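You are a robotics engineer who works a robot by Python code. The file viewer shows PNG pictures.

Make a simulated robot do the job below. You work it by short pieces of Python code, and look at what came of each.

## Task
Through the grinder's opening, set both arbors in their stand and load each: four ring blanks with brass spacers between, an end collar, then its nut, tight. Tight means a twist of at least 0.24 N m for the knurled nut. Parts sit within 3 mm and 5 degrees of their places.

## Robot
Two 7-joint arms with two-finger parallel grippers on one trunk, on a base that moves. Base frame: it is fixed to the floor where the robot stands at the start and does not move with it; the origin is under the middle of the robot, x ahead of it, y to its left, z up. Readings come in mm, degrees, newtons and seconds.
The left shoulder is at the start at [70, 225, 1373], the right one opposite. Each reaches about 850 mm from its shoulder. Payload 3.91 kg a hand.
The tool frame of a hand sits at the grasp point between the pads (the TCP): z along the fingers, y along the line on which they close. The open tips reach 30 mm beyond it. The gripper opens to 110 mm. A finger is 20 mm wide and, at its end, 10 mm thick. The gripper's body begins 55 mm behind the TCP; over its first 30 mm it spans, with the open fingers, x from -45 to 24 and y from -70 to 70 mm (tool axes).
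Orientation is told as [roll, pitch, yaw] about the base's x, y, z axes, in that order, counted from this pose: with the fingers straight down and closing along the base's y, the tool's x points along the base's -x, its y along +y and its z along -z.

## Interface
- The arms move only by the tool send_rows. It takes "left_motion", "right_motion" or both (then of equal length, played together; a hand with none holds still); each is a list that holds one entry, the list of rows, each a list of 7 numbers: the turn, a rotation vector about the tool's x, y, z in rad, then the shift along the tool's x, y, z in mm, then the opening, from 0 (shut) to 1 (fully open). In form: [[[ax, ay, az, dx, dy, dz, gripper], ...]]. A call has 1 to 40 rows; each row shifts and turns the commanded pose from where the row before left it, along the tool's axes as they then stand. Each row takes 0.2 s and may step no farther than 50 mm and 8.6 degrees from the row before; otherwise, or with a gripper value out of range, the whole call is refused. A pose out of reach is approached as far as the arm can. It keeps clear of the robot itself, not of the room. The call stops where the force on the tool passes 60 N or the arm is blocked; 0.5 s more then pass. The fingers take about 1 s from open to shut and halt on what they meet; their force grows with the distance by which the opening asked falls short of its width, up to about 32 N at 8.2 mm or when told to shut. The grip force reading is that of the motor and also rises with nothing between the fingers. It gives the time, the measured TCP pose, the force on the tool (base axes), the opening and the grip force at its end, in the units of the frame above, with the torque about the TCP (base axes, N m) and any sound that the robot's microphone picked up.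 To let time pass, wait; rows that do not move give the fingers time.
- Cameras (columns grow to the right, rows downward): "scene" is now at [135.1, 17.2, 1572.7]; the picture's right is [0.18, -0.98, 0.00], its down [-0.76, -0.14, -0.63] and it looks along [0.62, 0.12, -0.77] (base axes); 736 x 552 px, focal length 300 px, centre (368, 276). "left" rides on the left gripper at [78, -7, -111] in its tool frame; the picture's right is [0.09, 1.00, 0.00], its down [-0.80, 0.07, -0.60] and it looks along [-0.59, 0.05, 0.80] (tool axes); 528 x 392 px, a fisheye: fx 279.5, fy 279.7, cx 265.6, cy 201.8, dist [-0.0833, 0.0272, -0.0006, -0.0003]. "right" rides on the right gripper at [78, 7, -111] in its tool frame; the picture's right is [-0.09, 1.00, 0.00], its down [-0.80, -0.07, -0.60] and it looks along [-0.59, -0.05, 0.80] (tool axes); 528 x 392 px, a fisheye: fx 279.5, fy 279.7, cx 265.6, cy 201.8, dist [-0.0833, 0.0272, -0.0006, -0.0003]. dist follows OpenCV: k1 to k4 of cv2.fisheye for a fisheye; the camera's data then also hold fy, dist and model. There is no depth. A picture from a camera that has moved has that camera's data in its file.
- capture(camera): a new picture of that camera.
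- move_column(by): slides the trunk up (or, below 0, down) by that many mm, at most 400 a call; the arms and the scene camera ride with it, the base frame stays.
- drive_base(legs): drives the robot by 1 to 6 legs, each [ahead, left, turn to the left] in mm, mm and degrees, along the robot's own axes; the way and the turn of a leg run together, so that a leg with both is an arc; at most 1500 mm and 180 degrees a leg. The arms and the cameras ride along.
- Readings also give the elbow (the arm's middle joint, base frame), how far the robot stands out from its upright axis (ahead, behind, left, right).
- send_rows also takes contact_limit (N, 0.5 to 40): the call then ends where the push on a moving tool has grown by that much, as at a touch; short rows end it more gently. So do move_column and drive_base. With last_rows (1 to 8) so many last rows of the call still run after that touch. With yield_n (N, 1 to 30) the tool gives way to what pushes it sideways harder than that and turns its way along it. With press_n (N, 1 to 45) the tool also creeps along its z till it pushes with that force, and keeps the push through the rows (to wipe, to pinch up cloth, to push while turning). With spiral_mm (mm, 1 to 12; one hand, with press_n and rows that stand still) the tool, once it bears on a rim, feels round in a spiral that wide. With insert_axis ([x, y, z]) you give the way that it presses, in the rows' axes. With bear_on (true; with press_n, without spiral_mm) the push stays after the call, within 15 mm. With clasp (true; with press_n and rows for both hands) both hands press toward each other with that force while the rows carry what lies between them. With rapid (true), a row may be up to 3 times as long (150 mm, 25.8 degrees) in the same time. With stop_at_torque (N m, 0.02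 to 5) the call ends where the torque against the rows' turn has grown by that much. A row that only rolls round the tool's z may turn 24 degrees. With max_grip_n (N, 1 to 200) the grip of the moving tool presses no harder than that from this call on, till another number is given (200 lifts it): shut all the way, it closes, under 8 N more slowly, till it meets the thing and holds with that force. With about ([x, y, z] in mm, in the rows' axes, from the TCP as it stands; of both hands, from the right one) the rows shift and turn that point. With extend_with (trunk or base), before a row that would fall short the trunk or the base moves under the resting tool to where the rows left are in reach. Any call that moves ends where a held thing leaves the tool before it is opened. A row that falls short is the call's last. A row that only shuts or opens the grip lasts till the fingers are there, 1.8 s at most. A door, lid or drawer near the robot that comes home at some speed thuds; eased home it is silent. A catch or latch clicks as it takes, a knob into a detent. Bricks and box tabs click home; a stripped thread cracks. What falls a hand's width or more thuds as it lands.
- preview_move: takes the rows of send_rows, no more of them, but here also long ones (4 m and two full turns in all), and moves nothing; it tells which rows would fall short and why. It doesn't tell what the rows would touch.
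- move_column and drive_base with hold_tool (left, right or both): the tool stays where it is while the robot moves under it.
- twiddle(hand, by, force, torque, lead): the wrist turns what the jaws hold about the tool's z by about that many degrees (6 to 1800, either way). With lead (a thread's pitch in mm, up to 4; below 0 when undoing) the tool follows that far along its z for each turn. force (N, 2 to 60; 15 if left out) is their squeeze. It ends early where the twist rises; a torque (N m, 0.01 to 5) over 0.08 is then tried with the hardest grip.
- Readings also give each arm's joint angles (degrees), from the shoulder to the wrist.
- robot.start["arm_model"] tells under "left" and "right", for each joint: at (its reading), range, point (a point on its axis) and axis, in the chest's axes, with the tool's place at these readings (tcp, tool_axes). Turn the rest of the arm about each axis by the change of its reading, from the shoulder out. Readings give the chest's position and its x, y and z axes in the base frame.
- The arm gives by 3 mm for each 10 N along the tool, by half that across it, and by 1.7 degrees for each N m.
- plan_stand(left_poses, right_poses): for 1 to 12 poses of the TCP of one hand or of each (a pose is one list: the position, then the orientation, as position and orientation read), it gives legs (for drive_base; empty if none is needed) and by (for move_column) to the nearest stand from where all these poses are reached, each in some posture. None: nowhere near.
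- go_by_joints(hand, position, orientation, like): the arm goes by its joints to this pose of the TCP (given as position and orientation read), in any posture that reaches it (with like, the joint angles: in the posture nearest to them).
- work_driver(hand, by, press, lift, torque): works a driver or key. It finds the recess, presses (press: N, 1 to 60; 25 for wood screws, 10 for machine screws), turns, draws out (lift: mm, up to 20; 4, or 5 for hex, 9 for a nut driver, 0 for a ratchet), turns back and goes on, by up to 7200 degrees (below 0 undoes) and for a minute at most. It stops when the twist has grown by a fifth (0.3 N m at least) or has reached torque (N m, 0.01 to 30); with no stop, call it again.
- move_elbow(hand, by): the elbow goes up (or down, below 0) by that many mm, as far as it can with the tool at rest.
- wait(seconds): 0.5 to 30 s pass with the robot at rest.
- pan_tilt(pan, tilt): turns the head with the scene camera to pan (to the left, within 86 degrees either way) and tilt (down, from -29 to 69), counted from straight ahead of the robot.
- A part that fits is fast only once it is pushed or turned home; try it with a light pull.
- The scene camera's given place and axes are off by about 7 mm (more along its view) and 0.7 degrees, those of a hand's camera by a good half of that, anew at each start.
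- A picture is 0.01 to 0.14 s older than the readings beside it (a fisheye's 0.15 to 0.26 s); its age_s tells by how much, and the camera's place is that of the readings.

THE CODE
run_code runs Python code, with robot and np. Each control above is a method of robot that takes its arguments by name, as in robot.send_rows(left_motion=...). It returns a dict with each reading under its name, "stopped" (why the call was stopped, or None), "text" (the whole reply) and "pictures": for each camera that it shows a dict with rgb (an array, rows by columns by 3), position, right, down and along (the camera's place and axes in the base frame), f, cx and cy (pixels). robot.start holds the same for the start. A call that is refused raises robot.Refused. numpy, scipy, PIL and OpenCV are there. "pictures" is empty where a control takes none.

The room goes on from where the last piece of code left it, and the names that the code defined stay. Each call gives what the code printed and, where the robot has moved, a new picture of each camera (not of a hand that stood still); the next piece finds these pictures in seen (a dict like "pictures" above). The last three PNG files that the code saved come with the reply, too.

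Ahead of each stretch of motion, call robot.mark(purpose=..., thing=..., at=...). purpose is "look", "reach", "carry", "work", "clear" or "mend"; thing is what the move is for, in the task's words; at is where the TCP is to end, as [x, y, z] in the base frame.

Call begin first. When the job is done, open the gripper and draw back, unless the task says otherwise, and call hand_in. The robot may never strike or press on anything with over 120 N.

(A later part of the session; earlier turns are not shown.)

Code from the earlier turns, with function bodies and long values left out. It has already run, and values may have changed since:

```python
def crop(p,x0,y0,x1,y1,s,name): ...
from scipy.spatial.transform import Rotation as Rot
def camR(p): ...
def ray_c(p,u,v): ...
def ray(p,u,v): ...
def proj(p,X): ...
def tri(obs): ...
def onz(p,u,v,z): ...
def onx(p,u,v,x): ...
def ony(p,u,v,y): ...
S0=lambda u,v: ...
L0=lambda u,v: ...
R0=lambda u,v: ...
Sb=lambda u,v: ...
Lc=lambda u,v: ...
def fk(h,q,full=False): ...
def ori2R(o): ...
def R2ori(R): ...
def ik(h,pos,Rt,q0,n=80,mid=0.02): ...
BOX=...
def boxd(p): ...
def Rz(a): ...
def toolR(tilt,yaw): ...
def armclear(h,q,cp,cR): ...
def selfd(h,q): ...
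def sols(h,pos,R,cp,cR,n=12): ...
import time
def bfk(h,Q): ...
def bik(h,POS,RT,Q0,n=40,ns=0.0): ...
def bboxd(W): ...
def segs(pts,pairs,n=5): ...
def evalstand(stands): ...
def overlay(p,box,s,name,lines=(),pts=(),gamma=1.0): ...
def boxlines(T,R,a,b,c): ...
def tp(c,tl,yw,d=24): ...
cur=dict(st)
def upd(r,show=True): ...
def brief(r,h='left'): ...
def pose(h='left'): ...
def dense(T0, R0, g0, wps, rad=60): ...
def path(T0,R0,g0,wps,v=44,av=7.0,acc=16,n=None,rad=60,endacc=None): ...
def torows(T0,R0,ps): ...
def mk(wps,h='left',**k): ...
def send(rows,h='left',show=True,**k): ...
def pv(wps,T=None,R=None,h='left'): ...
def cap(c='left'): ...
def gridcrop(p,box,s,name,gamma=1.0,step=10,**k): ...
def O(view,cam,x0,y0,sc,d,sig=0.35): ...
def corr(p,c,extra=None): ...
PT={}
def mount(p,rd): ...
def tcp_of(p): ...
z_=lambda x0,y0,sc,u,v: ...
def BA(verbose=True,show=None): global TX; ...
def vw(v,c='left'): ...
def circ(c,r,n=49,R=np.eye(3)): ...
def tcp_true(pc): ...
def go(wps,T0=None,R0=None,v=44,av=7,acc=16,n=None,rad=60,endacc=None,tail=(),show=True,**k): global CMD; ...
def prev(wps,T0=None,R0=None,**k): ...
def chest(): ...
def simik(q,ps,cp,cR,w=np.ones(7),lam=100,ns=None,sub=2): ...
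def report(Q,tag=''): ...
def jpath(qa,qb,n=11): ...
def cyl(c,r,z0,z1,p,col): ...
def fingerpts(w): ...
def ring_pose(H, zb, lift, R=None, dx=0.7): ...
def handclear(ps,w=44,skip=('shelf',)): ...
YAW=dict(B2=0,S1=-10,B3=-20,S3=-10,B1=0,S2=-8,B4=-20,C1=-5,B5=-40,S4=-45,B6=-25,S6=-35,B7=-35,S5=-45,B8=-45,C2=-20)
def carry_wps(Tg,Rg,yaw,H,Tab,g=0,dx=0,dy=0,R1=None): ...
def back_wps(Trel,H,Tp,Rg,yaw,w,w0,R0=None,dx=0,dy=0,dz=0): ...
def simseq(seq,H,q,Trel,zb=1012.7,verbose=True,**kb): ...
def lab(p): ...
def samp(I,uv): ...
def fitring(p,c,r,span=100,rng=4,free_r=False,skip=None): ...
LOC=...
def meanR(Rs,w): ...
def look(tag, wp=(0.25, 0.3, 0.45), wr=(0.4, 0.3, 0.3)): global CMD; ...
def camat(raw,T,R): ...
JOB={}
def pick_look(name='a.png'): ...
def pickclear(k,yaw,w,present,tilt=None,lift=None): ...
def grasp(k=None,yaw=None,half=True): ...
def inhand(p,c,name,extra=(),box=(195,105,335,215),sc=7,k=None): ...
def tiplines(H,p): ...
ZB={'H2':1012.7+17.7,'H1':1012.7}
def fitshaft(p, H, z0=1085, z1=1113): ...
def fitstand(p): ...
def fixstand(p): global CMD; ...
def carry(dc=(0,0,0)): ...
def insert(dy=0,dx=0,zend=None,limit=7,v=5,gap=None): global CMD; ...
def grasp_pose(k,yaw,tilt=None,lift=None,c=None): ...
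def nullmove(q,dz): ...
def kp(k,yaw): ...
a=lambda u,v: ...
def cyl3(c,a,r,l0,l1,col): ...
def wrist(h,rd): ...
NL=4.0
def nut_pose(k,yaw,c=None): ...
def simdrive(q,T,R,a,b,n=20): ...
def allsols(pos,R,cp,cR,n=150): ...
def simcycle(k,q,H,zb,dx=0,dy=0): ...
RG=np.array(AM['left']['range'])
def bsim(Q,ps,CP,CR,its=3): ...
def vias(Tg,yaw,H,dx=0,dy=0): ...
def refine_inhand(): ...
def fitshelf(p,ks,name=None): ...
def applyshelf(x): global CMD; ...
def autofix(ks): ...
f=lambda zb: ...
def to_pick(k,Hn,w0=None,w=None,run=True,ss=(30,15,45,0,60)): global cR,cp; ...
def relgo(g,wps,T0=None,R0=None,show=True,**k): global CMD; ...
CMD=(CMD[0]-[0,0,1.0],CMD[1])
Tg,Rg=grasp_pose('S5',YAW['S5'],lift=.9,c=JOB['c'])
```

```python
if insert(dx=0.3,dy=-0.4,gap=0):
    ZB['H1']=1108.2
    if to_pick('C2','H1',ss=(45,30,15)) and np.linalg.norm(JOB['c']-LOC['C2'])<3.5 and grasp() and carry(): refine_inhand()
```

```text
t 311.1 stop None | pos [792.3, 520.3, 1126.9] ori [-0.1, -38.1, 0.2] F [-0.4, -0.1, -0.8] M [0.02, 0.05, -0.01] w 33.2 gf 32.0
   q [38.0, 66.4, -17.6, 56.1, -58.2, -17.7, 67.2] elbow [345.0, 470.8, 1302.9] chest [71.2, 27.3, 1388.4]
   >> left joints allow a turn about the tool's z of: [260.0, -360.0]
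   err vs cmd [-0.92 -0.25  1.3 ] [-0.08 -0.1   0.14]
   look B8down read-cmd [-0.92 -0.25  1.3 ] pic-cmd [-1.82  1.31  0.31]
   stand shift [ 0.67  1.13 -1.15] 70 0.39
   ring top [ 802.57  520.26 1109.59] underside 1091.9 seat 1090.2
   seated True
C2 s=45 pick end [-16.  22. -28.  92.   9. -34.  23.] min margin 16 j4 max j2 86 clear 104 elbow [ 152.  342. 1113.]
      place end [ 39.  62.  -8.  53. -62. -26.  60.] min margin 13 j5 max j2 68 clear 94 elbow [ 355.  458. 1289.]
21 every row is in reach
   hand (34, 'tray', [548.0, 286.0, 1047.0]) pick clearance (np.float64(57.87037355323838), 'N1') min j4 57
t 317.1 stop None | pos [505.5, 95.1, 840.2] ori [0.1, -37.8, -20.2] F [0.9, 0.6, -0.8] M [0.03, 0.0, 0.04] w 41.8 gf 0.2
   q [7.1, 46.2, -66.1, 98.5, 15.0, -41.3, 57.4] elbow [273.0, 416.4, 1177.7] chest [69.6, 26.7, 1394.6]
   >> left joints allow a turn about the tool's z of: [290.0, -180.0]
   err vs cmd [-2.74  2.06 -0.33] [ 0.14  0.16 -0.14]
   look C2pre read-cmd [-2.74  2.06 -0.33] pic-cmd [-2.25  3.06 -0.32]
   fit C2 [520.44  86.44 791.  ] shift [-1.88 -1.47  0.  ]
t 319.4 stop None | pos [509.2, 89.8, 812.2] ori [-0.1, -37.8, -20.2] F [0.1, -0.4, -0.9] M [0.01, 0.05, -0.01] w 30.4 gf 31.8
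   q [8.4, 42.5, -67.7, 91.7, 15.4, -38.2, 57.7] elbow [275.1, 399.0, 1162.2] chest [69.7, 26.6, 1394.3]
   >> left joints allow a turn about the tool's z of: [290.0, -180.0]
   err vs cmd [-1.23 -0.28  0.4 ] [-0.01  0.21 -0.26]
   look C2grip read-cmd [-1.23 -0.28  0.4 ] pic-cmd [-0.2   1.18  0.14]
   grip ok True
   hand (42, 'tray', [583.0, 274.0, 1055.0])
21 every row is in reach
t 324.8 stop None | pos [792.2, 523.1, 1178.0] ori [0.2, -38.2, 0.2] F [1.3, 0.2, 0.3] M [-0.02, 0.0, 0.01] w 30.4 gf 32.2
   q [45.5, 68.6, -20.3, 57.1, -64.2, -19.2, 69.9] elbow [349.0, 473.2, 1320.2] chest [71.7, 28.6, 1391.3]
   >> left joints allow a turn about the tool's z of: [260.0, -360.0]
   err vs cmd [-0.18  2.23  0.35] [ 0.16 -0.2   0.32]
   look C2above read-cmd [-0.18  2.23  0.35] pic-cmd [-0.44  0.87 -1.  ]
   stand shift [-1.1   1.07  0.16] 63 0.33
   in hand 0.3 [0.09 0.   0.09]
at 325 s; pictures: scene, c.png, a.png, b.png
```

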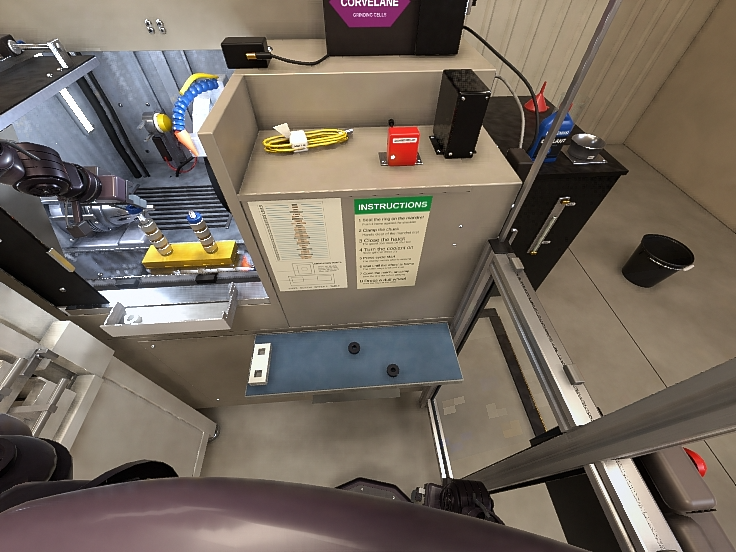

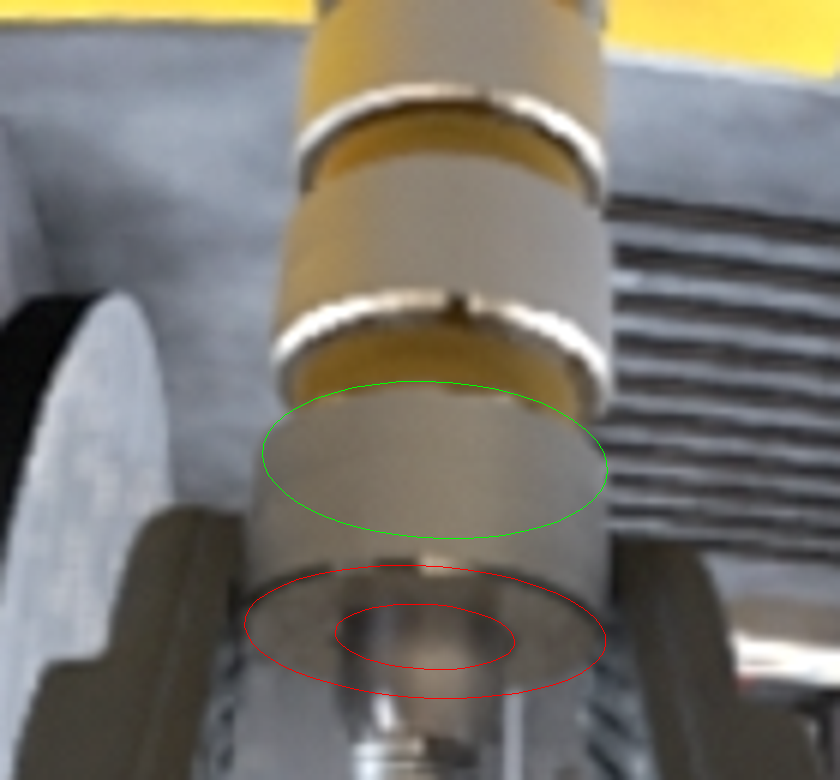

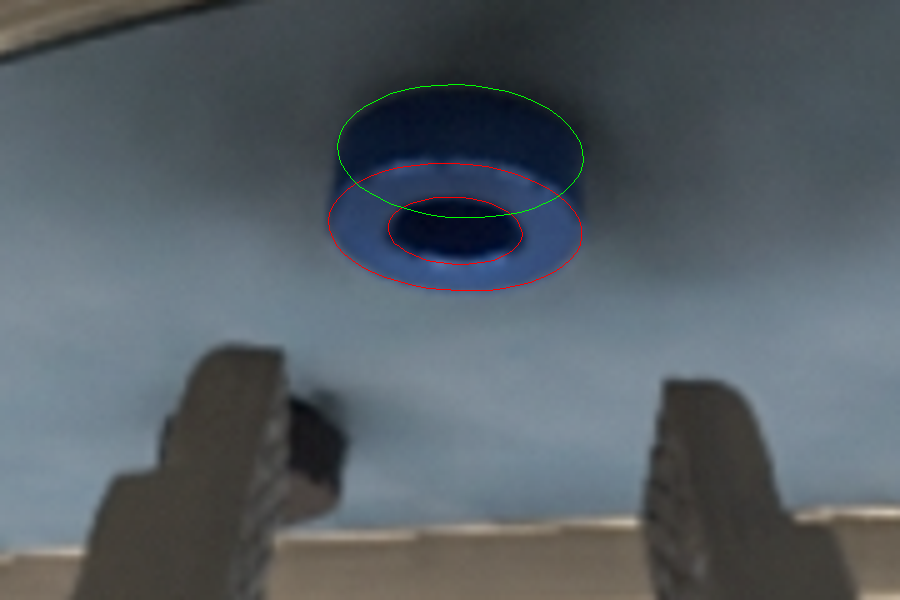

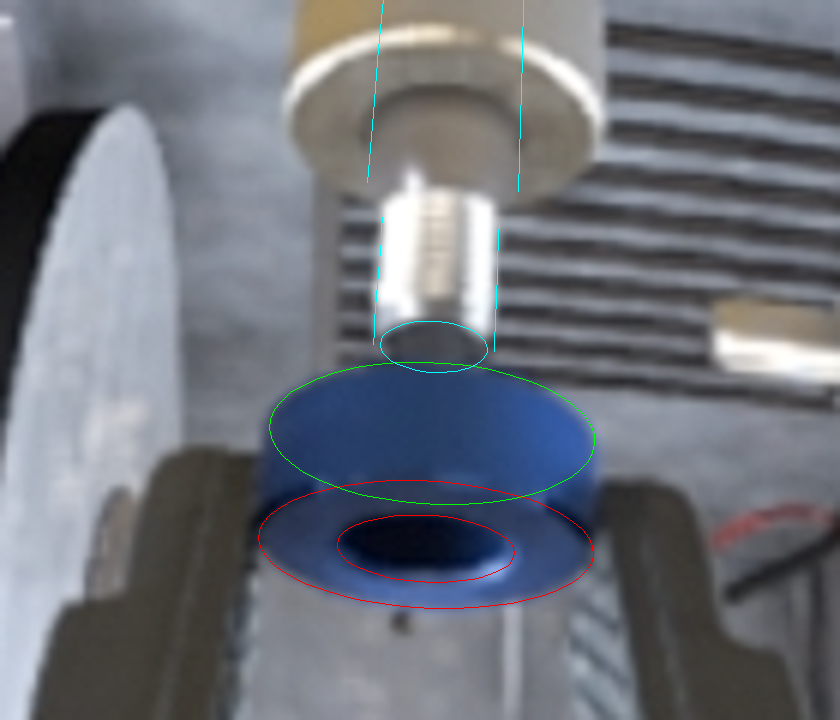

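```python
insert(dx=0.6,dy=-0.3,gap=-0.3)
BOX['stack1']=([786,503,1000],[822,539,1137])
def nut_carry(Tg,Rg,H,yf=-20,tv=25,zb=1144):
    Tab=np.array([H[0],H[1],zb+NL+30]);Rf=toolR(0,yf)
    return [(Tg+[0,0,40],Rg,0,25),([min(Tg[0]+20,575),Tg[1]+.4*(250-Tg[1]),930],toolR(tv*.4,-30),0,80),([580,268,1065],toolR(tv,-22),0,80),([665,360+.3*(H[1]-401),1160],toolR(tv*.8,-18),0,80),(Tab+[-25,-5,20],toolR(3,yf),0,30),(Tab,Rf,0)]
stands=[(bx,by,hd,cz) for bx in (100,130,160) for by in (26,60,90) for hd in (-14,-23,-32) for cz in (1400,1438)]
CP=np.array([[b[0],b[1],b[3]] for b in stands],float);CR=np.array([Rz(b[2]) for b in stands]);res={}
for k,Hn,yn in (('N2','H2',-40),('N1','H1',-10)):
    Tg,Rg=nut_pose(k,yn);wps=nut_carry(Tg,Rg,PT[Hn]);wps=wps+[(wps[-1][0]-[0,0,25],wps[-1][1],0)]
    ps=path(Tg,Rg,0,wps,v=16)
    for si,seed in enumerate(([10,8,-25,70,-30,-72,50],[25,15,-48,65,-55,-57,80],[40,22,-60,65,-60,-45,110])):
        Q0,e,_,_=bik('left',np.einsum('nji,nj->ni',CR,Tg-CP),CR.transpose(0,2,1)@Rg,np.tile(np.array(seed,float),(len(CP),1)))
        res[k,si]=bsim(Q0,ps,CP,CR)+(Q0,)
sc=lambda r:np.minimum(r[1]-r[2],(r[3]-60)/2)
tot=np.minimum(np.max([sc(res['N2',i]) for i in range(3)],0),np.max([sc(res['N1',i]) for i in range(3)],0))
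for i in np.argsort(-tot)[:8]:
    print(stands[i],round(tot[i]))
    for k in ('N2','N1'):
        j=int(np.argmax([sc(res[k,s_])[i] for s_ in range(3)]));r=res[k,j];print('     ',k,j,r[6][i].round(),'->',r[0][i].round(),'mg %.0f e %.0f cl %.0f sd %.0f'%(r[1][i],r[2][i],r[3][i],r[5][i]))
```

```text
t 326.9 stop None | pos [790.8, 521.3, 1142.3] ori [0.1, -38.2, 0.2] F [0.3, 0.2, 4.0] M [-0.03, 0.05, 0.04] w 30.4 gf 32.2
   q [40.1, 67.9, -20.3, 57.2, -59.0, -17.0, 69.4] elbow [344.2, 472.2, 1311.2] chest [71.3, 28.6, 1391.4]
   >> left joints allow a turn about the tool's z of: [260.0, -360.0]
   err vs cmd [-1.49  0.73  2.03] [ 0.08 -0.2   0.26]
   look C2down read-cmd [-1.49  0.73  2.03] pic-cmd [-0.46 -0.65  1.67]
   stand shift [0.1  0.18 0.22] 69 0.31
   ring top [ 803.6   520.65 1120.57] underside 1109.1 seat 1108.2
   seated True
(160, 60, -23, 1438) -8
      N2 2 [ 34.   8. -74.  55. -53. -44.  96.] -> [-50. 121.  16.  72. -58.  30. 102.] mg 9 e 0 cl 93 sd 178
      N1 1 [ 17.  18. -40.  64. -49. -56.  93.] -> [-50. 133. -26.  65.  -8.  51. 125.] mg 8 e 5 cl 45 sd 191
(160, 26, -23, 1438) -8
      N2 2 [ 32.  15. -74.  63. -53. -44.  97.] -> [-47. 124.   5.  70. -51.  36. 103.] mg 10 e 0 cl 93 sd 191
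      N1 1 [ 14.  23. -39.  68. -50. -54.  94.] -> [-54. 131. -29.  59.   0.  54. 128.] mg 6 e 1 cl 44 sd 206
(100, 26, -32, 1438) -10
      N2 2 [ 33.  24. -69.  62. -54. -39.  97.] -> [-49. 124. -13.  60. -33.  49. 112.] mg 16 e 0 cl 98 sd 233
      N1 2 [ 27.  36. -57.  63. -53. -34. 112.] -> [-64. 117. -17.  37. -13.  64. 116.] mg 2 e 0 cl 39 sd 277
(160, 26, -32, 1438) -11
      N2 2 [ 28.  25. -70.  71. -53. -44. 103.] -> [-31. 129. -33.  80. -22.  42. 120.] mg 8 e 0 cl 91 sd 189
      N1 1 [  7.  30. -33.  75. -51. -51. 100.] -> [-47. 125. -51.  60.  22.  52. 141.] mg 2 e 1 cl 38 sd 234
(160, 60, -32, 1438) -11
      N2 2 [ 31.  19. -71.  65. -53. -44. 103.] -> [-30. 128. -27.  83. -30.  38. 119.] mg 6 e 0 cl 90 sd 187
      N1 1 [ 10.  26. -34.  71. -50. -54. 100.] -> [-44. 129. -50.  68.  15.  49. 138.] mg 1 e 10 cl 38 sd 217
(130, 26, -23, 1438) -11
      N2 2 [ 35.  14. -73.  58. -54. -41.  94.] -> [-59. 125.  17.  58. -56.  39.  97.] mg 7 e 0 cl 97 sd 201
      N1 2 [ 30.  27. -61.  60. -54. -39. 110.] -> [-66. 125.  -1.  41. -35.  58. 100.] mg 0 e 8 cl 37 sd 245
(100, 60, -32, 1438) -11
      N2 2 [ 35.  17. -69.  55. -54. -39.  96.] -> [-48. 124.  -6.  63. -41.  45. 110.] mg 14 e 0 cl 98 sd 217
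      N1 2 [ 30.  30. -57.  58. -54. -36. 112.] -> [-57. 120. -18.  46. -22.  59. 112.] mg 9 e 0 cl 37 sd 260
(100, 90, -32, 1438) -12
      N2 2 [ 38.  12. -69.  48. -53. -38.  95.] -> [-49. 123.   2.  64. -48.  40. 108.] mg 13 e 0 cl 98 sd 201
      N1 2 [ 32.  26. -57.  54. -54. -37. 112.] -> [-53. 121. -15.  51. -30.  54. 108.] mg 13 e 0 cl 36 sd 245
at 327 s; pictures: scene, left, c.png
```

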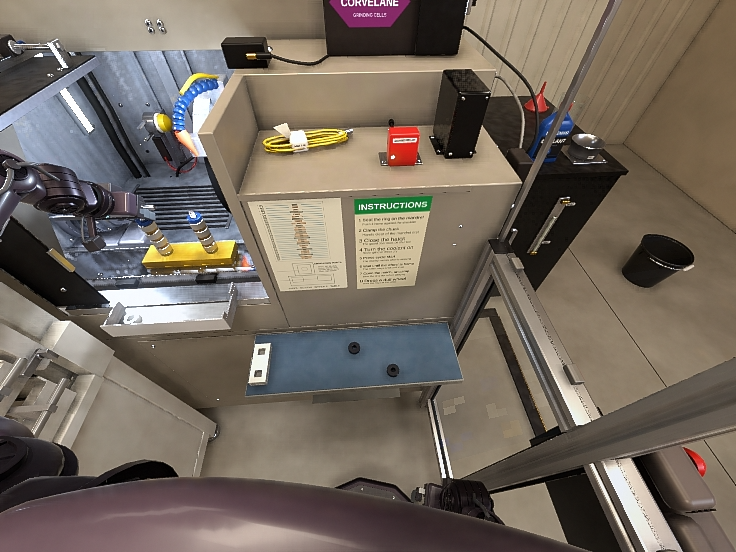

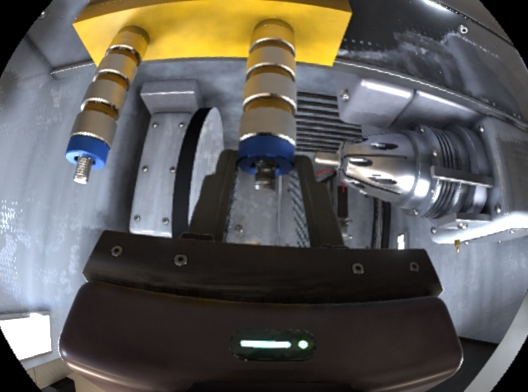

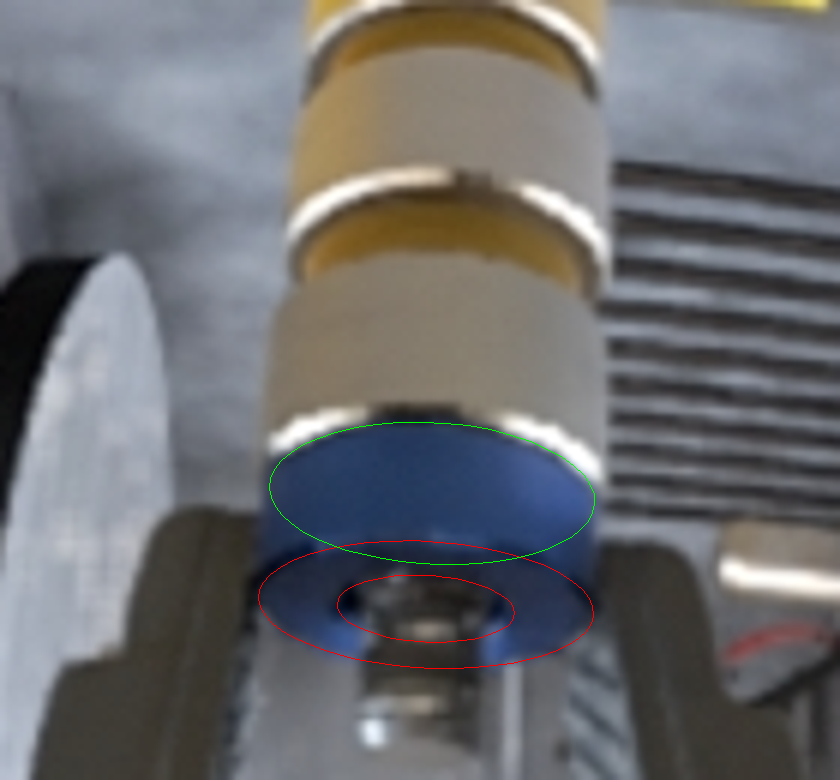

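```python
def housing(Q,CP,CR):
    T,A,pts,ax=bfk('left',Q);W=np.einsum('nij,nkj->nki',CR,pts)+CP[:,None];X=np.einsum('nij,nkj->nki',CR,ax);d=np.full(len(Q),1e9)
    for j,r_,l_ in ((4,35,42),(5,33,32),(3,45,50)):
        a=X[:,j];u=np.cross(a,[.31,.23,.9]);u/=np.linalg.norm(u,axis=1)[:,None];v=np.cross(a,u);t=np.linspace(0,2*np.pi,10,endpoint=False)
        ring=r_*(np.cos(t)[None,:,None]*u[:,None]+np.sin(t)[None,:,None]*v[:,None])
        d=np.minimum(d,bboxd(np.concatenate([W[:,j,None]+ring+sg*l_*a[:,None] for sg in(-1,1)],1)))
    return np.minimum(d,bboxd(segs(W,((3,4),)))-38)
def bsim2(Q,ps,CP,CR,its=3):
    Q=Q.copy();N=len(Q);mg=np.full(N,1e9);err=np.zeros(N);cl=np.full(N,1e9)
    for i,(p,R,g) in enumerate(ps):
        POS=np.einsum('nji,nj->ni',CR,p-CP);RT=CR.transpose(0,2,1)@R
        for it in range(its):
            T,A,pts,ax=bfk('left',Q);e=np.hstack([POS-T,200*Rot.from_matrix(RT@A.transpose(0,2,1)).as_rotvec()])
            J=np.concatenate([np.cross(ax,T[:,None]-pts),200*ax],2).transpose(0,2,1)
            dq=np.degrees(np.einsum('nji,nj->ni',J,np.linalg.solve(J@J.transpose(0,2,1)+100*np.eye(6),e[...,None])[...,0]))
            Q=np.clip(Q+np.clip(dq,-20,20),RG[:,0],RG[:,1])
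        err=np.maximum(err,np.linalg.norm(e,axis=1));mg=np.minimum(mg,np.minimum(Q-RG[:,0],RG[:,1]-Q).min(1))
        if i%2==0: cl=np.minimum(cl,housing(Q,CP,CR))
    return Q,mg,err,cl
def nut_carry(Tg,Rg,H,yf=-20,tv=25,yv=-22,bx=580,zb=1144,roll=0):
    Tab=np.array([H[0],H[1],zb+NL+30]);Rf=toolR(0,yf)
    return [(Tg+[0,0,40],Rg,0,25),([min(Tg[0]+20,bx-20),Tg[1]+.4*(250-Tg[1]),930],toolR(tv*.6,yv),0,80),([bx,262,1060],toolR(tv,yv),0,80),([660,360+.3*(H[1]-401),1155],toolR(tv*.9,(yv+yf)/2),0,80),(Tab+[-25,-5,20],toolR(3,yf),0,30),(Tab,Rf,0)]
stands=[(115,60,-32,1438),(100,75,-32,1438),(130,60,-26,1438),(150,60,-23,1438),(130,85,-30,1438)]
seedsN=[np.array([10,8,-25,70,-30,-72,50.])*(1-u)+np.array([40,22,-60,65,-60,-45,110.])*u for u in np.linspace(0,1,7)]
CP=np.repeat(np.array([[b[0],b[1],b[3]] for b in stands],float),7,0);CR=np.repeat(np.array([Rz(b[2]) for b in stands]),7,0);S0_=np.tile(seedsN,(len(stands),1))
allr=[];t0=time.time()
for k,Hn,yn in (('N1','H2',-10),('N1','H1',-10),('N2','H1',-40),('N2','H2',-40)):
    Tg,Rg=nut_pose(k,yn);Q0,e,_,_=bik('left',np.einsum('nji,nj->ni',CR,Tg-CP),CR.transpose(0,2,1)@Rg,S0_)
    for tv in (25,38):
      for yv in (-25,-50):
        for bx in (545,580):
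            wps=nut_carry(Tg,Rg,PT[Hn],tv=tv,yv=yv,bx=bx);wps=wps+[(wps[-1][0]-[0,0,25],wps[-1][1],0)];ps=path(Tg,Rg,0,wps,v=20)
            Q,mg,err,cl=bsim2(Q0,ps,CP,CR);hc=handclear(ps[4:-8],34)[0]
            for i in range(len(Q)): allr.append((min(mg[i]-err[i],cl[i]/1.5,hc/1.5),k,Hn,stands[i//7],tv,yv,bx,Q0[i].round(),Q[i].round(),round(mg[i]),round(cl[i]),hc))
print(time.time()-t0)
for kk in (('N1','H2'),('N1','H1'),('N2','H1'),('N2','H2')):
    for st_ in stands:
        print(max([a for a in allr if a[1:3]==kk and a[3]==st_],key=lambda a:a[0])[1:])
```

```text
19.587291479110718
('N1', 'H2', (115, 60, -32, 1438), 38, -25, 545, array([ 18.,  26., -38.,  62., -52., -48., 100.]), array([-50., 140., -37.,  72.,  12.,  47., 149.]), 0, 1, 49)
('N1', 'H2', (100, 75, -32, 1438), 38, -25, 545, array([ 22.,  24., -38.,  57., -52., -48.,  98.]), array([-51., 139., -31.,  69.,   4.,  49., 145.]), 3, 3, 49)
('N1', 'H2', (130, 60, -26, 1438), 25, -50, 545, array([ 17.,  18., -33.,  61., -48., -57.,  87.]), array([-49., 140., -20.,  73., -11.,  47., 134.]), 5, 15, 42)
('N1', 'H2', (150, 60, -23, 1438), 25, -50, 580, array([ 16.,  16., -36.,  62., -47., -58.,  87.]), array([-48., 139., -14.,  76., -21.,  44., 128.]), 7, 14, 31)
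('N1', 'H2', (130, 85, -30, 1438), 25, -50, 545, array([ 16.,  18., -31.,  61., -47., -57.,  90.]), array([-45., 140., -28.,  78.,  -6.,  45., 139.]), 3, 12, 42)
('N1', 'H1', (115, 60, -32, 1438), 38, -50, 545, array([ 13.,  23., -28.,  63., -50., -55.,  90.]), array([-58., 126., -43.,  51.,  26.,  55., 150.]), 6, 12, 44)
('N1', 'H1', (100, 75, -32, 1438), 38, -50, 580, array([ 17.,  20., -28.,  58., -49., -54.,  88.]), array([-58., 126., -36.,  50.,  16.,  57., 144.]), 8, 12, 33)
('N1', 'H1', (130, 60, -26, 1438), 25, -50, 545, array([ 17.,  18., -33.,  61., -48., -57.,  87.]), array([-55., 130., -26.,  57.,  -4.,  55., 128.]), 9, 16, 42)
('N1', 'H1', (150, 60, -23, 1438), 25, -50, 545, array([ 16.,  16., -36.,  62., -47., -58.,  87.]), array([-52., 132., -23.,  62., -10.,  52., 123.]), 10, 16, 42)
('N1', 'H1', (130, 85, -30, 1438), 25, -50, 545, array([ 16.,  18., -31.,  61., -47., -57.,  90.]), array([-48., 130., -35.,  63.,   1.,  52., 132.]), 6, 12, 42)
('N2', 'H1', (115, 60, -32, 1438), 38, -50, 580, array([ 34.,  18., -69.,  58., -54., -40.,  98.]), array([-50., 120., -23.,  52., -22.,  56., 111.]), 16, 44, 39)
('N2', 'H1', (100, 75, -32, 1438), 38, -50, 545, array([ 33.,  14., -61.,  52., -53., -44.,  90.]), array([-54., 122., -24.,  50., -14.,  57., 120.]), 12, 49, 59)
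('N2', 'H1', (130, 60, -26, 1438), 25, -25, 580, array([ 28.,  10., -57.,  55., -50., -52.,  82.]), array([-54., 127., -20.,  56., -16.,  55., 118.]), 12, 52, 51)
('N2', 'H1', (150, 60, -23, 1438), 25, -50, 580, array([ 23.,   7., -53.,  57., -45., -58.,  73.]), array([-52., 130., -19.,  61., -19.,  52., 116.]), 14, 62, 44)
('N2', 'H1', (130, 85, -30, 1438), 38, -50, 580, array([ 32.,  11., -63.,  53., -52., -46.,  91.]), array([-45., 124., -24.,  61., -24.,  51., 113.]), 16, 45, 39)
('N2', 'H2', (115, 60, -32, 1438), 38, -50, 580, array([ 34.,  18., -69.,  58., -54., -40.,  98.]), array([-43., 125., -14.,  69., -36.,  43., 114.]), 18, 45, 37)
('N2', 'H2', (100, 75, -32, 1438), 25, -50, 580, array([ 33.,  14., -61.,  52., -53., -44.,  90.]), array([-48., 125.,  -6.,  65., -40.,  44., 112.]), 18, 47, 42)
('N2', 'H2', (130, 60, -26, 1438), 38, -50, 580, array([ 32.,  11., -65.,  54., -52., -46.,  89.]), array([-49., 128.,   0.,  69., -43.,  41., 111.]), 17, 47, 37)
('N2', 'H2', (150, 60, -23, 1438), 25, -50, 580, array([ 27.,   7., -60.,  55., -49., -53.,  82.]), array([-49., 130.,   2.,  73., -43.,  39., 112.]), 15, 52, 42)
('N2', 'H2', (130, 85, -30, 1438), 38, -50, 580, array([ 32.,  11., -63.,  53., -52., -46.,  91.]), array([-42., 128., -11.,  75., -36.,  40., 118.]), 15, 46, 37)
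at 327 s; pictures: none, as the robot has not moved
```

```python
import inspect
from PIL import Image
for c in ['scene','left']:
    r=robot.capture(camera=c)
    p=r['pictures'][c]
    im=Image.fromarray(p['rgb']);im=im.resize((im.width*2,im.height*2),Image.LANCZOS);im.save(f'/tmp/now_{c}.png')
print(r['text'])
print(BOX)
```

```text
taken
{'wallR': ([660, -400, 0], [1500, 244, 1275]), 'side': ([660, 212, 0], [900, 244, 1388]), 'low': ([660, -400, 0], [1500, 1200, 945]), 'door': ([668, 632, 0], [1500, 1200, 1388]), 'upper': ([1170, -400, 1380], [1500, 1200, 2200]), 'tray': ([587, 324, 925], [705, 610, 992]), 'leftm': ([-500, 720, 0], [660, 1500, 1270]), 'fence': ([-1000, -400, 0], [700, -292, 2200]), 'shelf': ([485, -272, 750], [660, 325, 779]), 'ledge': ([690, -300, 1270], [900, 215, 1460]), 'stand': ([768, 343, 960], [842, 578, 1003]), 'guard': ([980, 300, 1000], [1300, 460, 1350]), 'stack': ([787, 383, 1000], [823, 419, 1137]), 'stack1': ([786, 503, 1000], [822, 539, 1137])}
at 327 s; pictures: now_scene.png, now_left.png
```

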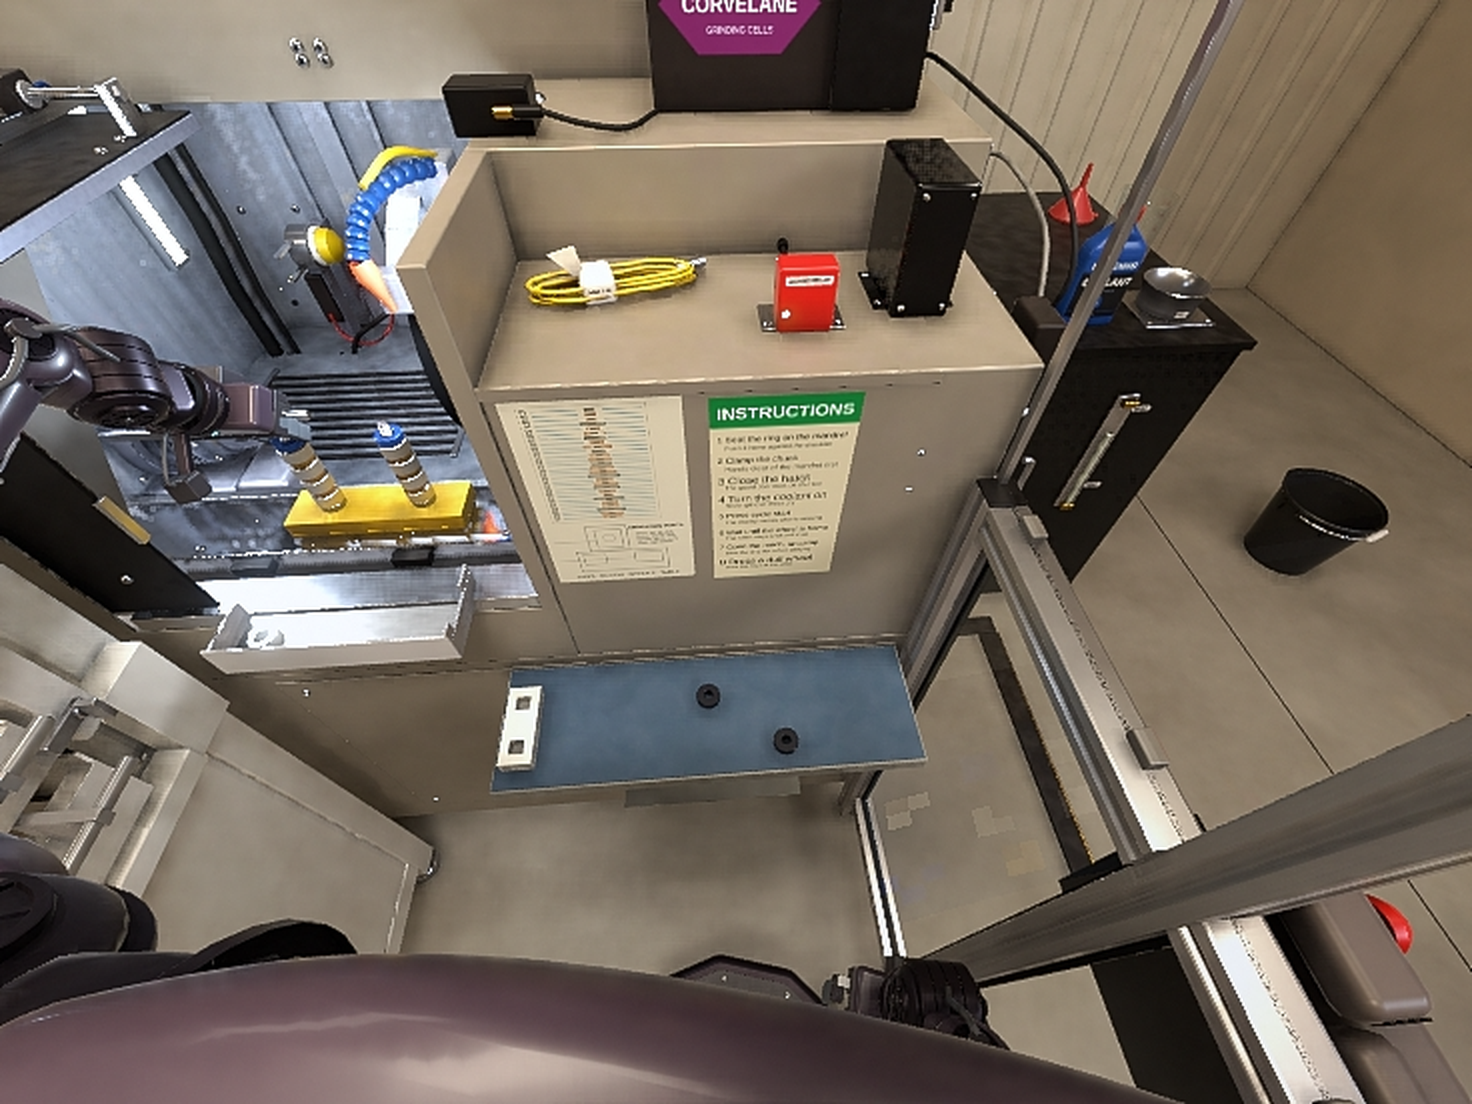

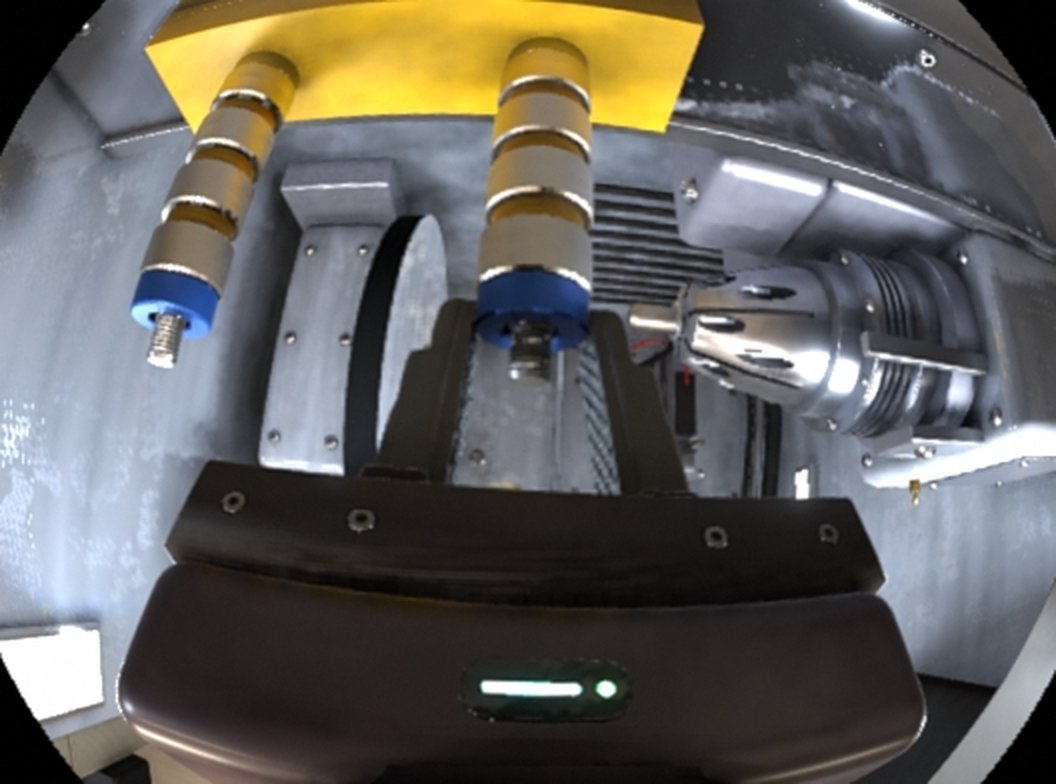

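```python
print({k:v for k,v in cur.items() if k not in('text','pictures')})
cp,cR=chest()
q0=np.array(cur['left joint angles'] if 'left joint angles' in cur else [40,68,-20,57,-59,-17,69],float)
Tg,Rg=nut_pose('N2',-40);Tp=Tg+[0,0,30]
T0,R0=CMD
out=T0-R0@[0,0,40]+[-18,0,0]
wps=[(out,R0,40,25),([640,400,1140],toolR(34,-8),44,80),([550,250,1050],toolR(28,-20),44,80),([525,40,920],toolR(10,-34),44,80),(Tp,Rg,44)]
ps=path(T0,R0,40,wps);Q=simik(q0,ps,cp,cR);report(Q);print(handclear(ps),len(ps))
N=len(Q);print(housing(Q,np.tile(cp,(N,1)),np.tile(cR,(N,1,1))).round())
print(Q[::3].round())
prev(wps)
```

```text
{'stopped': None, 'clock': 326.9, 'left_position': [790.8, 521.3, 1142.3], 'left_orientation': [0.1, -38.2, 0.2], 'left_force': [0.3, 0.2, 4.0], 'left_ft_torque': [-0.03, 0.05, 0.04], 'left_width': 30.4, 'left_finger_force': 32.2, 'left_joint angles': [40.1, 67.9, -20.3, 57.2, -59.0, -17.0, 69.4], 'left_elbow': [344.2, 472.2, 1311.2], 'right_position': [222.3, -165.4, 699.1], 'right_orientation': [5.1, 0.3, -17.4], 'right_force': [0.5, 0.2, 0.7], 'right_ft_torque': [0.02, 0.0, 0.01], 'right_width': 110.2, 'right_finger_force': 0.0, 'right_joint angles': [-32.1, -1.0, -7.9, 83.4, -0.2, -51.0, 9.9], 'right_elbow': [-53.9, -167.7, 1127.8], 'trunk travel left (down, up)': [-888.0, 52.0], 'robot x, y, heading': [68.9, 25.6, -13.8], 'stands out': [616.0, 265.0, 704.0, 278.0], 'chest position': [71.3, 28.6, 1391.4], 'chest axes': [[0.9709, -0.2393, -0.002], [0.2393, 0.9709, -0.0021], [0.0024, 0.0015, 1.0]], 'head pan, tilt': [10.6, 50.6], 'arm_model': {'left': {'at': [-28.21, 135.68, 27.13, 95.9, -74.93, 37.69, 123.26], 'range': [[-66.0, 170.0], [-23.0, 147.0], [-147.0, 147.0], [2.0, 144.0], [-84.0, 84.0], [-115.0, 115.0], [-172.0, 172.0]], 'point': [[65.8, 153.0, 0.6], [65.8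, 223.0, 0.7], [96.0, 285.8, 57.6], [185.3, 425.8, 187.7], [449.2, 326.2, 142.5], [474.7, 364.6, 83.3], [475.0, 364.7, 28.3]], 'axis': [[0.0, -1.0, -0.0014], [0.8827, 0.0007, -0.47], [-0.3362, -0.6978, -0.6325], [0.1102, 0.6378, -0.7623], [-0.4306, -0.6606, -0.615], [-0.8363, 0.5483, -0.0033], [-0.0052, -0.0019, 1.0]], 'slides': [False, False, False, False, False, False, False], 'tcp': [475.7, 365.0, -106.7], 'tool_axes': [[-1.0, -0.0002, -0.0052], [-0.0002, 1.0, 0.0019], [0.0052, 0.0019, -1.0]]}, 'right': {'at': [-6.04, -2.68, -23.33, 116.56, -12.81, -112.45, 34.85], 'range': [[-66.0, 170.0], [-23.0, 147.0], [-147.0, 147.0], [2.0, 144.0], [-84.0, 84.0], [-115.0, 115.0], [-172.0, 172.0]], 'point': [[65.8, -157.0, 0.2], [65.8, -227.0, 0.1], [56.6, -222.7, -89.4], [53.5, -204.6, -299.5], [306.2, -105.5, -210.4], [362.9, -65.9, -181.4], [363.2, -65.8, -236.4]], 'axis': [[0.0, -1.0, -0.0014], [-0.9948, -0.0002, 0.1021], [-0.102, 0.0481, -0.9936], [0.3896, -0.9171, -0.0844], [0.3181, 0.22, -0.9222], [0.5715, -0.8206, 0.0014], [0.0052, 0.0019, -1.0]], 'slides': [False, False, False, False, False, False, False], 'tcp': [363.9, -65.6, -371.4], 'tool_axes': [[-1.0, 0.0, -0.0052], [0.0, 1.0, 0.0019], [0.0052, 0.0019, -1.0]]}}, 'cut short': 'leg 1', "left joints allow a turn about the tool's z of": [260.0, -360.0], 'left hand out of reach, approached as far as the arm can': 'row 9 (row 9: joint 1 at its end (1 is at the shoulder); short by 3.0 mm and 0.0 degrees)'}
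 end [ 40.   4. -59.  51. -66. -50.  85.] min margin 7 j5 max j2 108 clear 104 elbow [ 386.  182. 1170.]
(3, 'stack1', [784.0, 520.0, 1147.0]) 21
[ 52.  63.  98. 139. 178. 166. 157. 150. 146. 145. 145. 136. 115. 101.  89.  77.  70.  64.  59.  58.  57.]
[[ 39.  69. -20.  58. -60. -17.  70.]
 [ 10.  99. -24.  92. -41.   1. 104.]
 [ 13. 108. -37. 115. -32.  -6. 113.]
 [  8.  95. -32. 124. -39. -21. 109.]
 [ 17.  60. -35. 117. -67. -41. 104.]
 [ 29.  34. -47.  95. -77. -50. 102.]
 [ 38.  11. -57.  63. -70. -52.  91.]]
21 every row is in reach
at 327 s; pictures: scene
```

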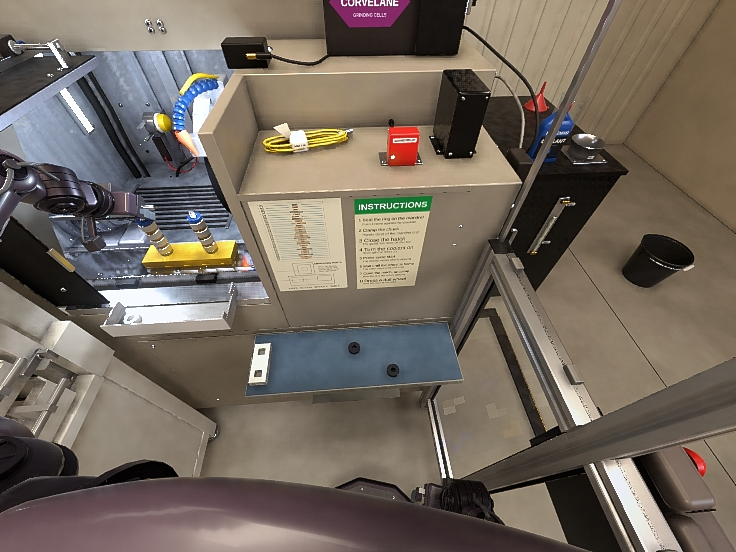

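```python
print(handclear(ps[3:],skip=('shelf',)), handclear(ps,skip=('shelf','stack1')))
robot.mark(purpose='reach',thing='knurled nut for the right arbor',at=Tp.round().tolist())
r=relgo(40,wps)
```

```text
(47, 'tray', [567.0, 274.0, 1064.0]) (47, 'tray', [567.0, 274.0, 1064.0])
t 333.0 stop None | pos [518.3, -78.0, 843.7] ori [0.0, 0.4, -40.2] F [-0.7, 0.2, 0.2] M [0.0, -0.03, -0.02] w 44.6 gf 0.1
   q [41.0, 4.6, -61.5, 52.8, -68.2, -49.2, 88.7] elbow [387.8, 185.4, 1169.0] chest [71.9, 24.2, 1390.5]
   >> left joints allow a turn about the tool's z of: [320.0, -170.0]
   err vs cmd [-2.95  0.05  0.2 ] [ 0.26  0.31 -0.2 ]
at 333 s; pictures: scene, left
```

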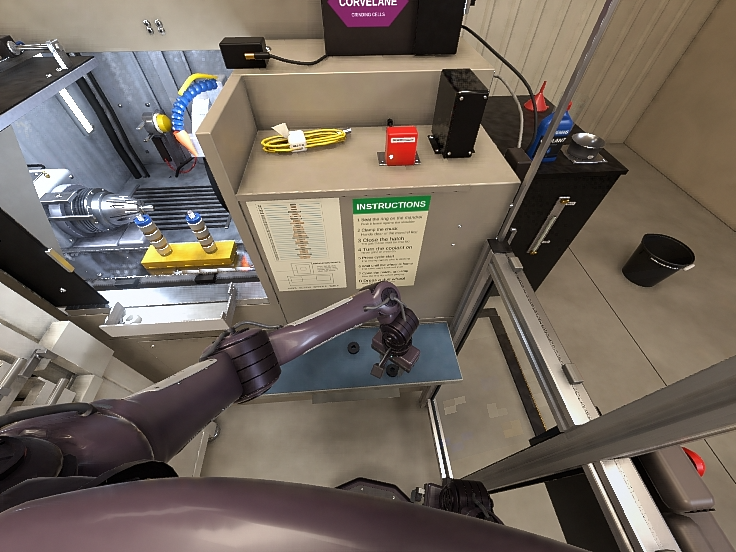

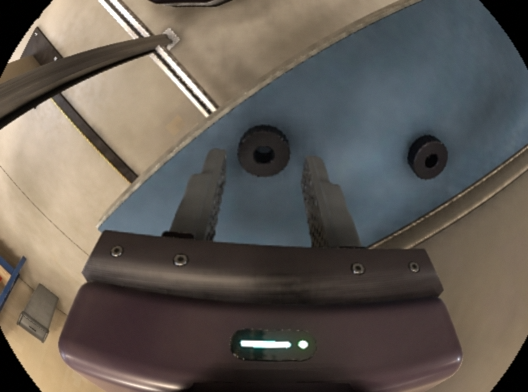

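```python
cp,cR=chest();q1=np.array(cur['left_joint angles'])
def shift(q,cp0,h0,xy,h,z,T,R,n=12,order='drive'):
    Q=[]
    seq=[]
    for u in np.linspace(0,1,n): seq.append((np.r_[cp0[:2]+(np.array(xy)-cp0[:2])*u,cp0[2]],h0+(h-h0)*u))
    for u in np.linspace(0,1,5): seq.append((np.r_[xy,cp0[2]+(z-cp0[2])*u],h))
    cl=[]
    for c_,h_ in seq:
        q=simik(q,[(T,R,0)],c_,Rz(h_))[-1];Q.append(q);cl.append(housing(q[None],c_[None],Rz(h_)[None])[0])
    return np.array(Q),min(cl),seq[-1][0],Rz(h)
for st in [(150,60,-23,1438),(140,60,-24.5,1438),(130,60,-26,1438),(150,75,-23,1438),(160,70,-25,1438)]:
    Q,cl,c_,R_=shift(q1,cp,-13.8,st[:2],st[2],st[3],*CMD)
    print(st,Q[11].round(),Q[-1].round(),'cl',round(cl))
    qg=simik(Q[-1],[(Tg,Rg,0)],c_,R_)[-1]
    for Hn in('H2','H1'):
      for (tv,yv,bx) in[(25,-50,580),(25,-35,580)]:
        w=nut_carry(Tg,Rg,PT[Hn],yf=-20,tv=tv,yv=yv,bx=bx);ps=path(Tg,Rg,0,w)
        Qe,mg,err,cl=bsim2(qg[None],ps,c_[None],R_[None]);print('   ',Hn,tv,yv,Qe[0].round(),'mg %.0f err %.1f cl %.0f'%(mg[0],err[0],cl[0]))
```

```text
(150, 60, -23, 1438) [ 32.  11. -59.  69. -72. -55. 105.] [ 32.  10. -65.  61. -59. -51.  95.] cl 39
    H2 25 -50 [-50. 122.  19.  69. -63.  31.  99.] mg 12 err 13.0 cl 48
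    H2 25 -35 [-48. 124.  14.  70. -59.  34. 101.] mg 12 err 3.1 cl 50
    H1 25 -50 [-52. 123.   1.  54. -52.  47.  90.] mg 14 err 1.0 cl 48
    H1 25 -35 [-50. 125.  -4.  56. -46.  49.  96.] mg 12 err 0.5 cl 49
(140, 60, -24.5, 1438) [ 32.  13. -58.  69. -72. -54. 105.] [ 32.  12. -63.  61. -59. -50.  95.] cl 39
    H2 25 -50 [-49. 124.  13.  68. -60.  35. 100.] mg 16 err 4.8 cl 48
    H2 25 -35 [-47. 126.   8.  69. -55.  37. 103.] mg 13 err 1.6 cl 50
    H1 25 -50 [-52. 124.  -3.  53. -47.  50.  94.] mg 14 err 0.7 cl 48
    H1 25 -35 [-50. 125.  -8.  55. -41.  52.  99.] mg 13 err 0.3 cl 50
(130, 60, -26, 1438) [ 32.  15. -57.  69. -72. -53. 104.] [ 32.  13. -62.  61. -59. -49.  95.] cl 39
    H2 25 -50 [-48. 125.   8.  66. -56.  38. 102.] mg 17 err 1.5 cl 49
    H2 25 -35 [-46. 127.   3.  68. -51.  40. 106.] mg 14 err 0.9 cl 51
    H1 25 -50 [-52. 124.  -7.  51. -42.  53.  97.] mg 14 err 0.5 cl 49
    H1 25 -35 [-51. 125. -12.  53. -36.  54. 102.] mg 14 err 0.3 cl 50
(150, 75, -23, 1438) [ 33.   9. -60.  66. -71. -56. 104.] [ 33.   7. -65.  58. -58. -51.  95.] cl 39
    H2 25 -50 [ 70.  65. -53.  54. -84. -18.  81.] mg 0 err 124.8 cl 48
    H2 25 -35 [-49. 124.  17.  71. -61.  32. 102.] mg 12 err 5.3 cl 50
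    H1 25 -50 [-51. 122.   6.  55. -57.  43.  89.] mg 15 err 1.5 cl 48
    H1 25 -35 [-49. 124.   0.  58. -51.  46.  94.] mg 12 err 0.6 cl 49
(160, 70, -25, 1438) [ 31.  12. -59.  71. -72. -56. 107.] [ 31.  11. -64.  63. -59. -52.  97.] cl 37
    H2 25 -50 [-41. 121.   9.  76. -60.  31. 103.] mg 12 err 0.8 cl 46
    H2 25 -35 [-40. 124.   3.  77. -55.  34. 106.] mg 10 err 0.5 cl 48
    H1 25 -50 [-41. 122. -10.  63. -47.  45.  96.] mg 12 err 0.3 cl 46
    H1 25 -35 [-40. 124. -15.  64. -41.  47. 100.] mg 10 err 0.2 cl 47
at 333 s; pictures: none, as the robot has not moved
```

```python
import itertools,time
stands=[(x,y,h,1438) for x in(120,135,150,165) for y in(45,60,75) for h in(-22,-25,-28)]
CPs=np.array([[s[0],s[1],s[3]] for s in stands],float);CRs=np.array([Rz(s[2]) for s in stands])
Qs=[];ok=[]
for s in stands:
    Q,cl,c_,R_=shift(q1,cp,-13.8,s[:2],s[2],s[3],*CMD,n=6);Qs.append(Q[-1])
Qs=np.array(Qs)
Qg,mg,err,cl=bsim2(Qs,[(Tg+[0,0,15],Rg,0),(Tg,Rg,0)],CPs,CRs,its=6);print(err.round(1),Qg[:,3].round())
def carry2(Tg,Rg,H,yf,tv,yv,bx,z2=1060,y2=262,x3=660,y3=360,zb=1144):
    Tab=np.array([H[0],H[1],zb+NL+30]);Rf=toolR(0,yf)
    return [(Tg+[0,0,40],Rg,0,25),([min(Tg[0]+20,bx-20),Tg[1]+.4*(250-Tg[1]),930],toolR(tv*.6,yv),0,80),([bx,y2,z2],toolR(tv,yv),0,80),([x3,y3+.3*(H[1]-401),1160],toolR(tv*.9,(yv+yf)/2),0,80),(Tab+[-25,-5,20],toolR(3,yf),0,30),(Tab,Rf,0)]
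res=[];t=time.time()
for tv,yv,bx,z2,x3 in itertools.product((10,18,25),(-50,-30),(540,580),(1060,1110),(640,680)):
    w=carry2(Tg,Rg,PT['H2'],-20,tv,yv,bx,z2=z2,x3=x3);ps=path(Tg,Rg,0,w)
    if handclear(ps[:-3],36)[0]<25: continue
    Qe,mg,err,cl=bsim2(Qg,ps,CPs,CRs)
    for i in range(len(stands)):
        if err[i]<2 and cl[i]>30: res.append((mg[i],err[i],cl[i],stands[i],(tv,yv,bx,z2,x3),Qe[i].round()))
res.sort(key=lambda a:-a[0]);print(len(res),time.time()-t)
for a in res[:25]: print('%.0f %.1f %.0f'%a[:3],*a[3:])
```

```text
[0. 0. 0. 0. 0. 0. 0. 0. 0. 0. 0. 0. 0. 0. 0. 0. 0. 0. 0. 0. 0. 0. 0. 0. 0. 0. 0. 0. 0. 0. 0. 0. 0. 0. 0. 0.] [51. 54. 58. 47. 51. 55. 43. 47. 51. 54. 57. 60. 50. 54. 57. 46. 50. 54. 57. 60. 63. 53. 56. 60. 49. 53. 56. 59. 62. 65. 56. 59. 62. 52. 55. 59.]
910 13.162461996078491
19 0.6 46 (120, 45, -28, 1438) (18, -50, 580, 1060, 640) [-46. 125.  -0.  64. -50.  42. 103.]
18 0.4 49 (120, 45, -28, 1438) (25, -50, 580, 1060, 640) [-45. 128.  -6.  66. -44.  45. 108.]
18 0.9 46 (120, 60, -28, 1438) (18, -50, 580, 1060, 640) [-46. 124.   4.  65. -54.  40. 103.]
18 0.4 37 (135, 45, -28, 1438) (10, -50, 580, 1060, 640) [-42. 121.   2.  68. -56.  37. 100.]
18 0.5 37 (135, 45, -28, 1438) (10, -50, 580, 1060, 680) [-43. 119.   6.  66. -60.  35.  97.]
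17 1.4 46 (120, 75, -28, 1438) (18, -50, 580, 1060, 640) [-47. 124.   8.  66. -57.  37. 102.]
17 1.9 46 (135, 45, -25, 1438) (18, -50, 580, 1060, 640) [-49. 124.  10.  65. -58.  37.  99.]
17 0.8 38 (120, 45, -28, 1438) (10, -50, 580, 1060, 640) [-48. 122.   7.  62. -58.  39.  98.]
17 0.6 49 (120, 60, -28, 1438) (25, -50, 580, 1060, 640) [-45. 127.  -2.  67. -48.  42. 107.]
17 1.2 49 (135, 45, -25, 1438) (25, -50, 580, 1060, 640) [-47. 126.   4.  67. -52.  40. 103.]
17 0.3 48 (120, 45, -28, 1438) (18, -30, 580, 1060, 680) [-45. 127.  -5.  66. -44.  44. 108.]
17 0.7 35 (150, 45, -25, 1438) (10, -50, 580, 1060, 640) [-45. 120.  12.  69. -62.  32.  97.]
16 1.5 38 (120, 45, -28, 1438) (10, -50, 580, 1060, 680) [-50. 120.  12.  60. -61.  37.  95.]
16 1.0 49 (120, 75, -28, 1438) (25, -50, 580, 1060, 640) [-46. 126.   3.  67. -52.  40. 106.]
16 0.4 35 (135, 60, -28, 1438) (10, -50, 580, 1060, 640) [-42. 121.   5.  69. -58.  35. 100.]
16 1.2 38 (120, 45, -28, 1438) (10, -50, 580, 1110, 640) [-49. 121.   9.  61. -59.  38.  96.]
16 1.2 36 (120, 60, -28, 1438) (10, -50, 580, 1060, 640) [-49. 122.  11.  63. -60.  37.  98.]
16 0.3 45 (135, 45, -28, 1438) (18, -50, 580, 1060, 640) [-40. 125.  -5.  70. -49.  41. 105.]
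16 0.4 48 (120, 60, -28, 1438) (18, -30, 580, 1060, 680) [-45. 127.  -1.  67. -48.  42. 107.]
16 1.5 38 (120, 45, -28, 1438) (10, -50, 580, 1110, 680) [-50. 120.  12.  60. -62.  36.  94.]
16 0.5 48 (120, 75, -28, 1438) (18, -30, 580, 1060, 680) [-46. 126.   3.  67. -52.  40. 106.]
16 0.4 35 (150, 45, -28, 1438) (10, -50, 580, 1060, 680) [-36. 119.  -0.  72. -58.  34.  99.]
16 0.6 35 (135, 60, -28, 1438) (10, -50, 580, 1060, 680) [-44. 118.  10.  67. -63.  32.  97.]
16 0.3 48 (120, 45, -28, 1438) (18, -30, 580, 1060, 640) [-44. 129.  -8.  67. -40.  46. 111.]
16 0.3 48 (135, 45, -28, 1438) (25, -50, 580, 1060, 640) [-40. 127. -10.  71. -42.  43. 110.]
at 333 s; pictures: none, as the robot has not moved
```

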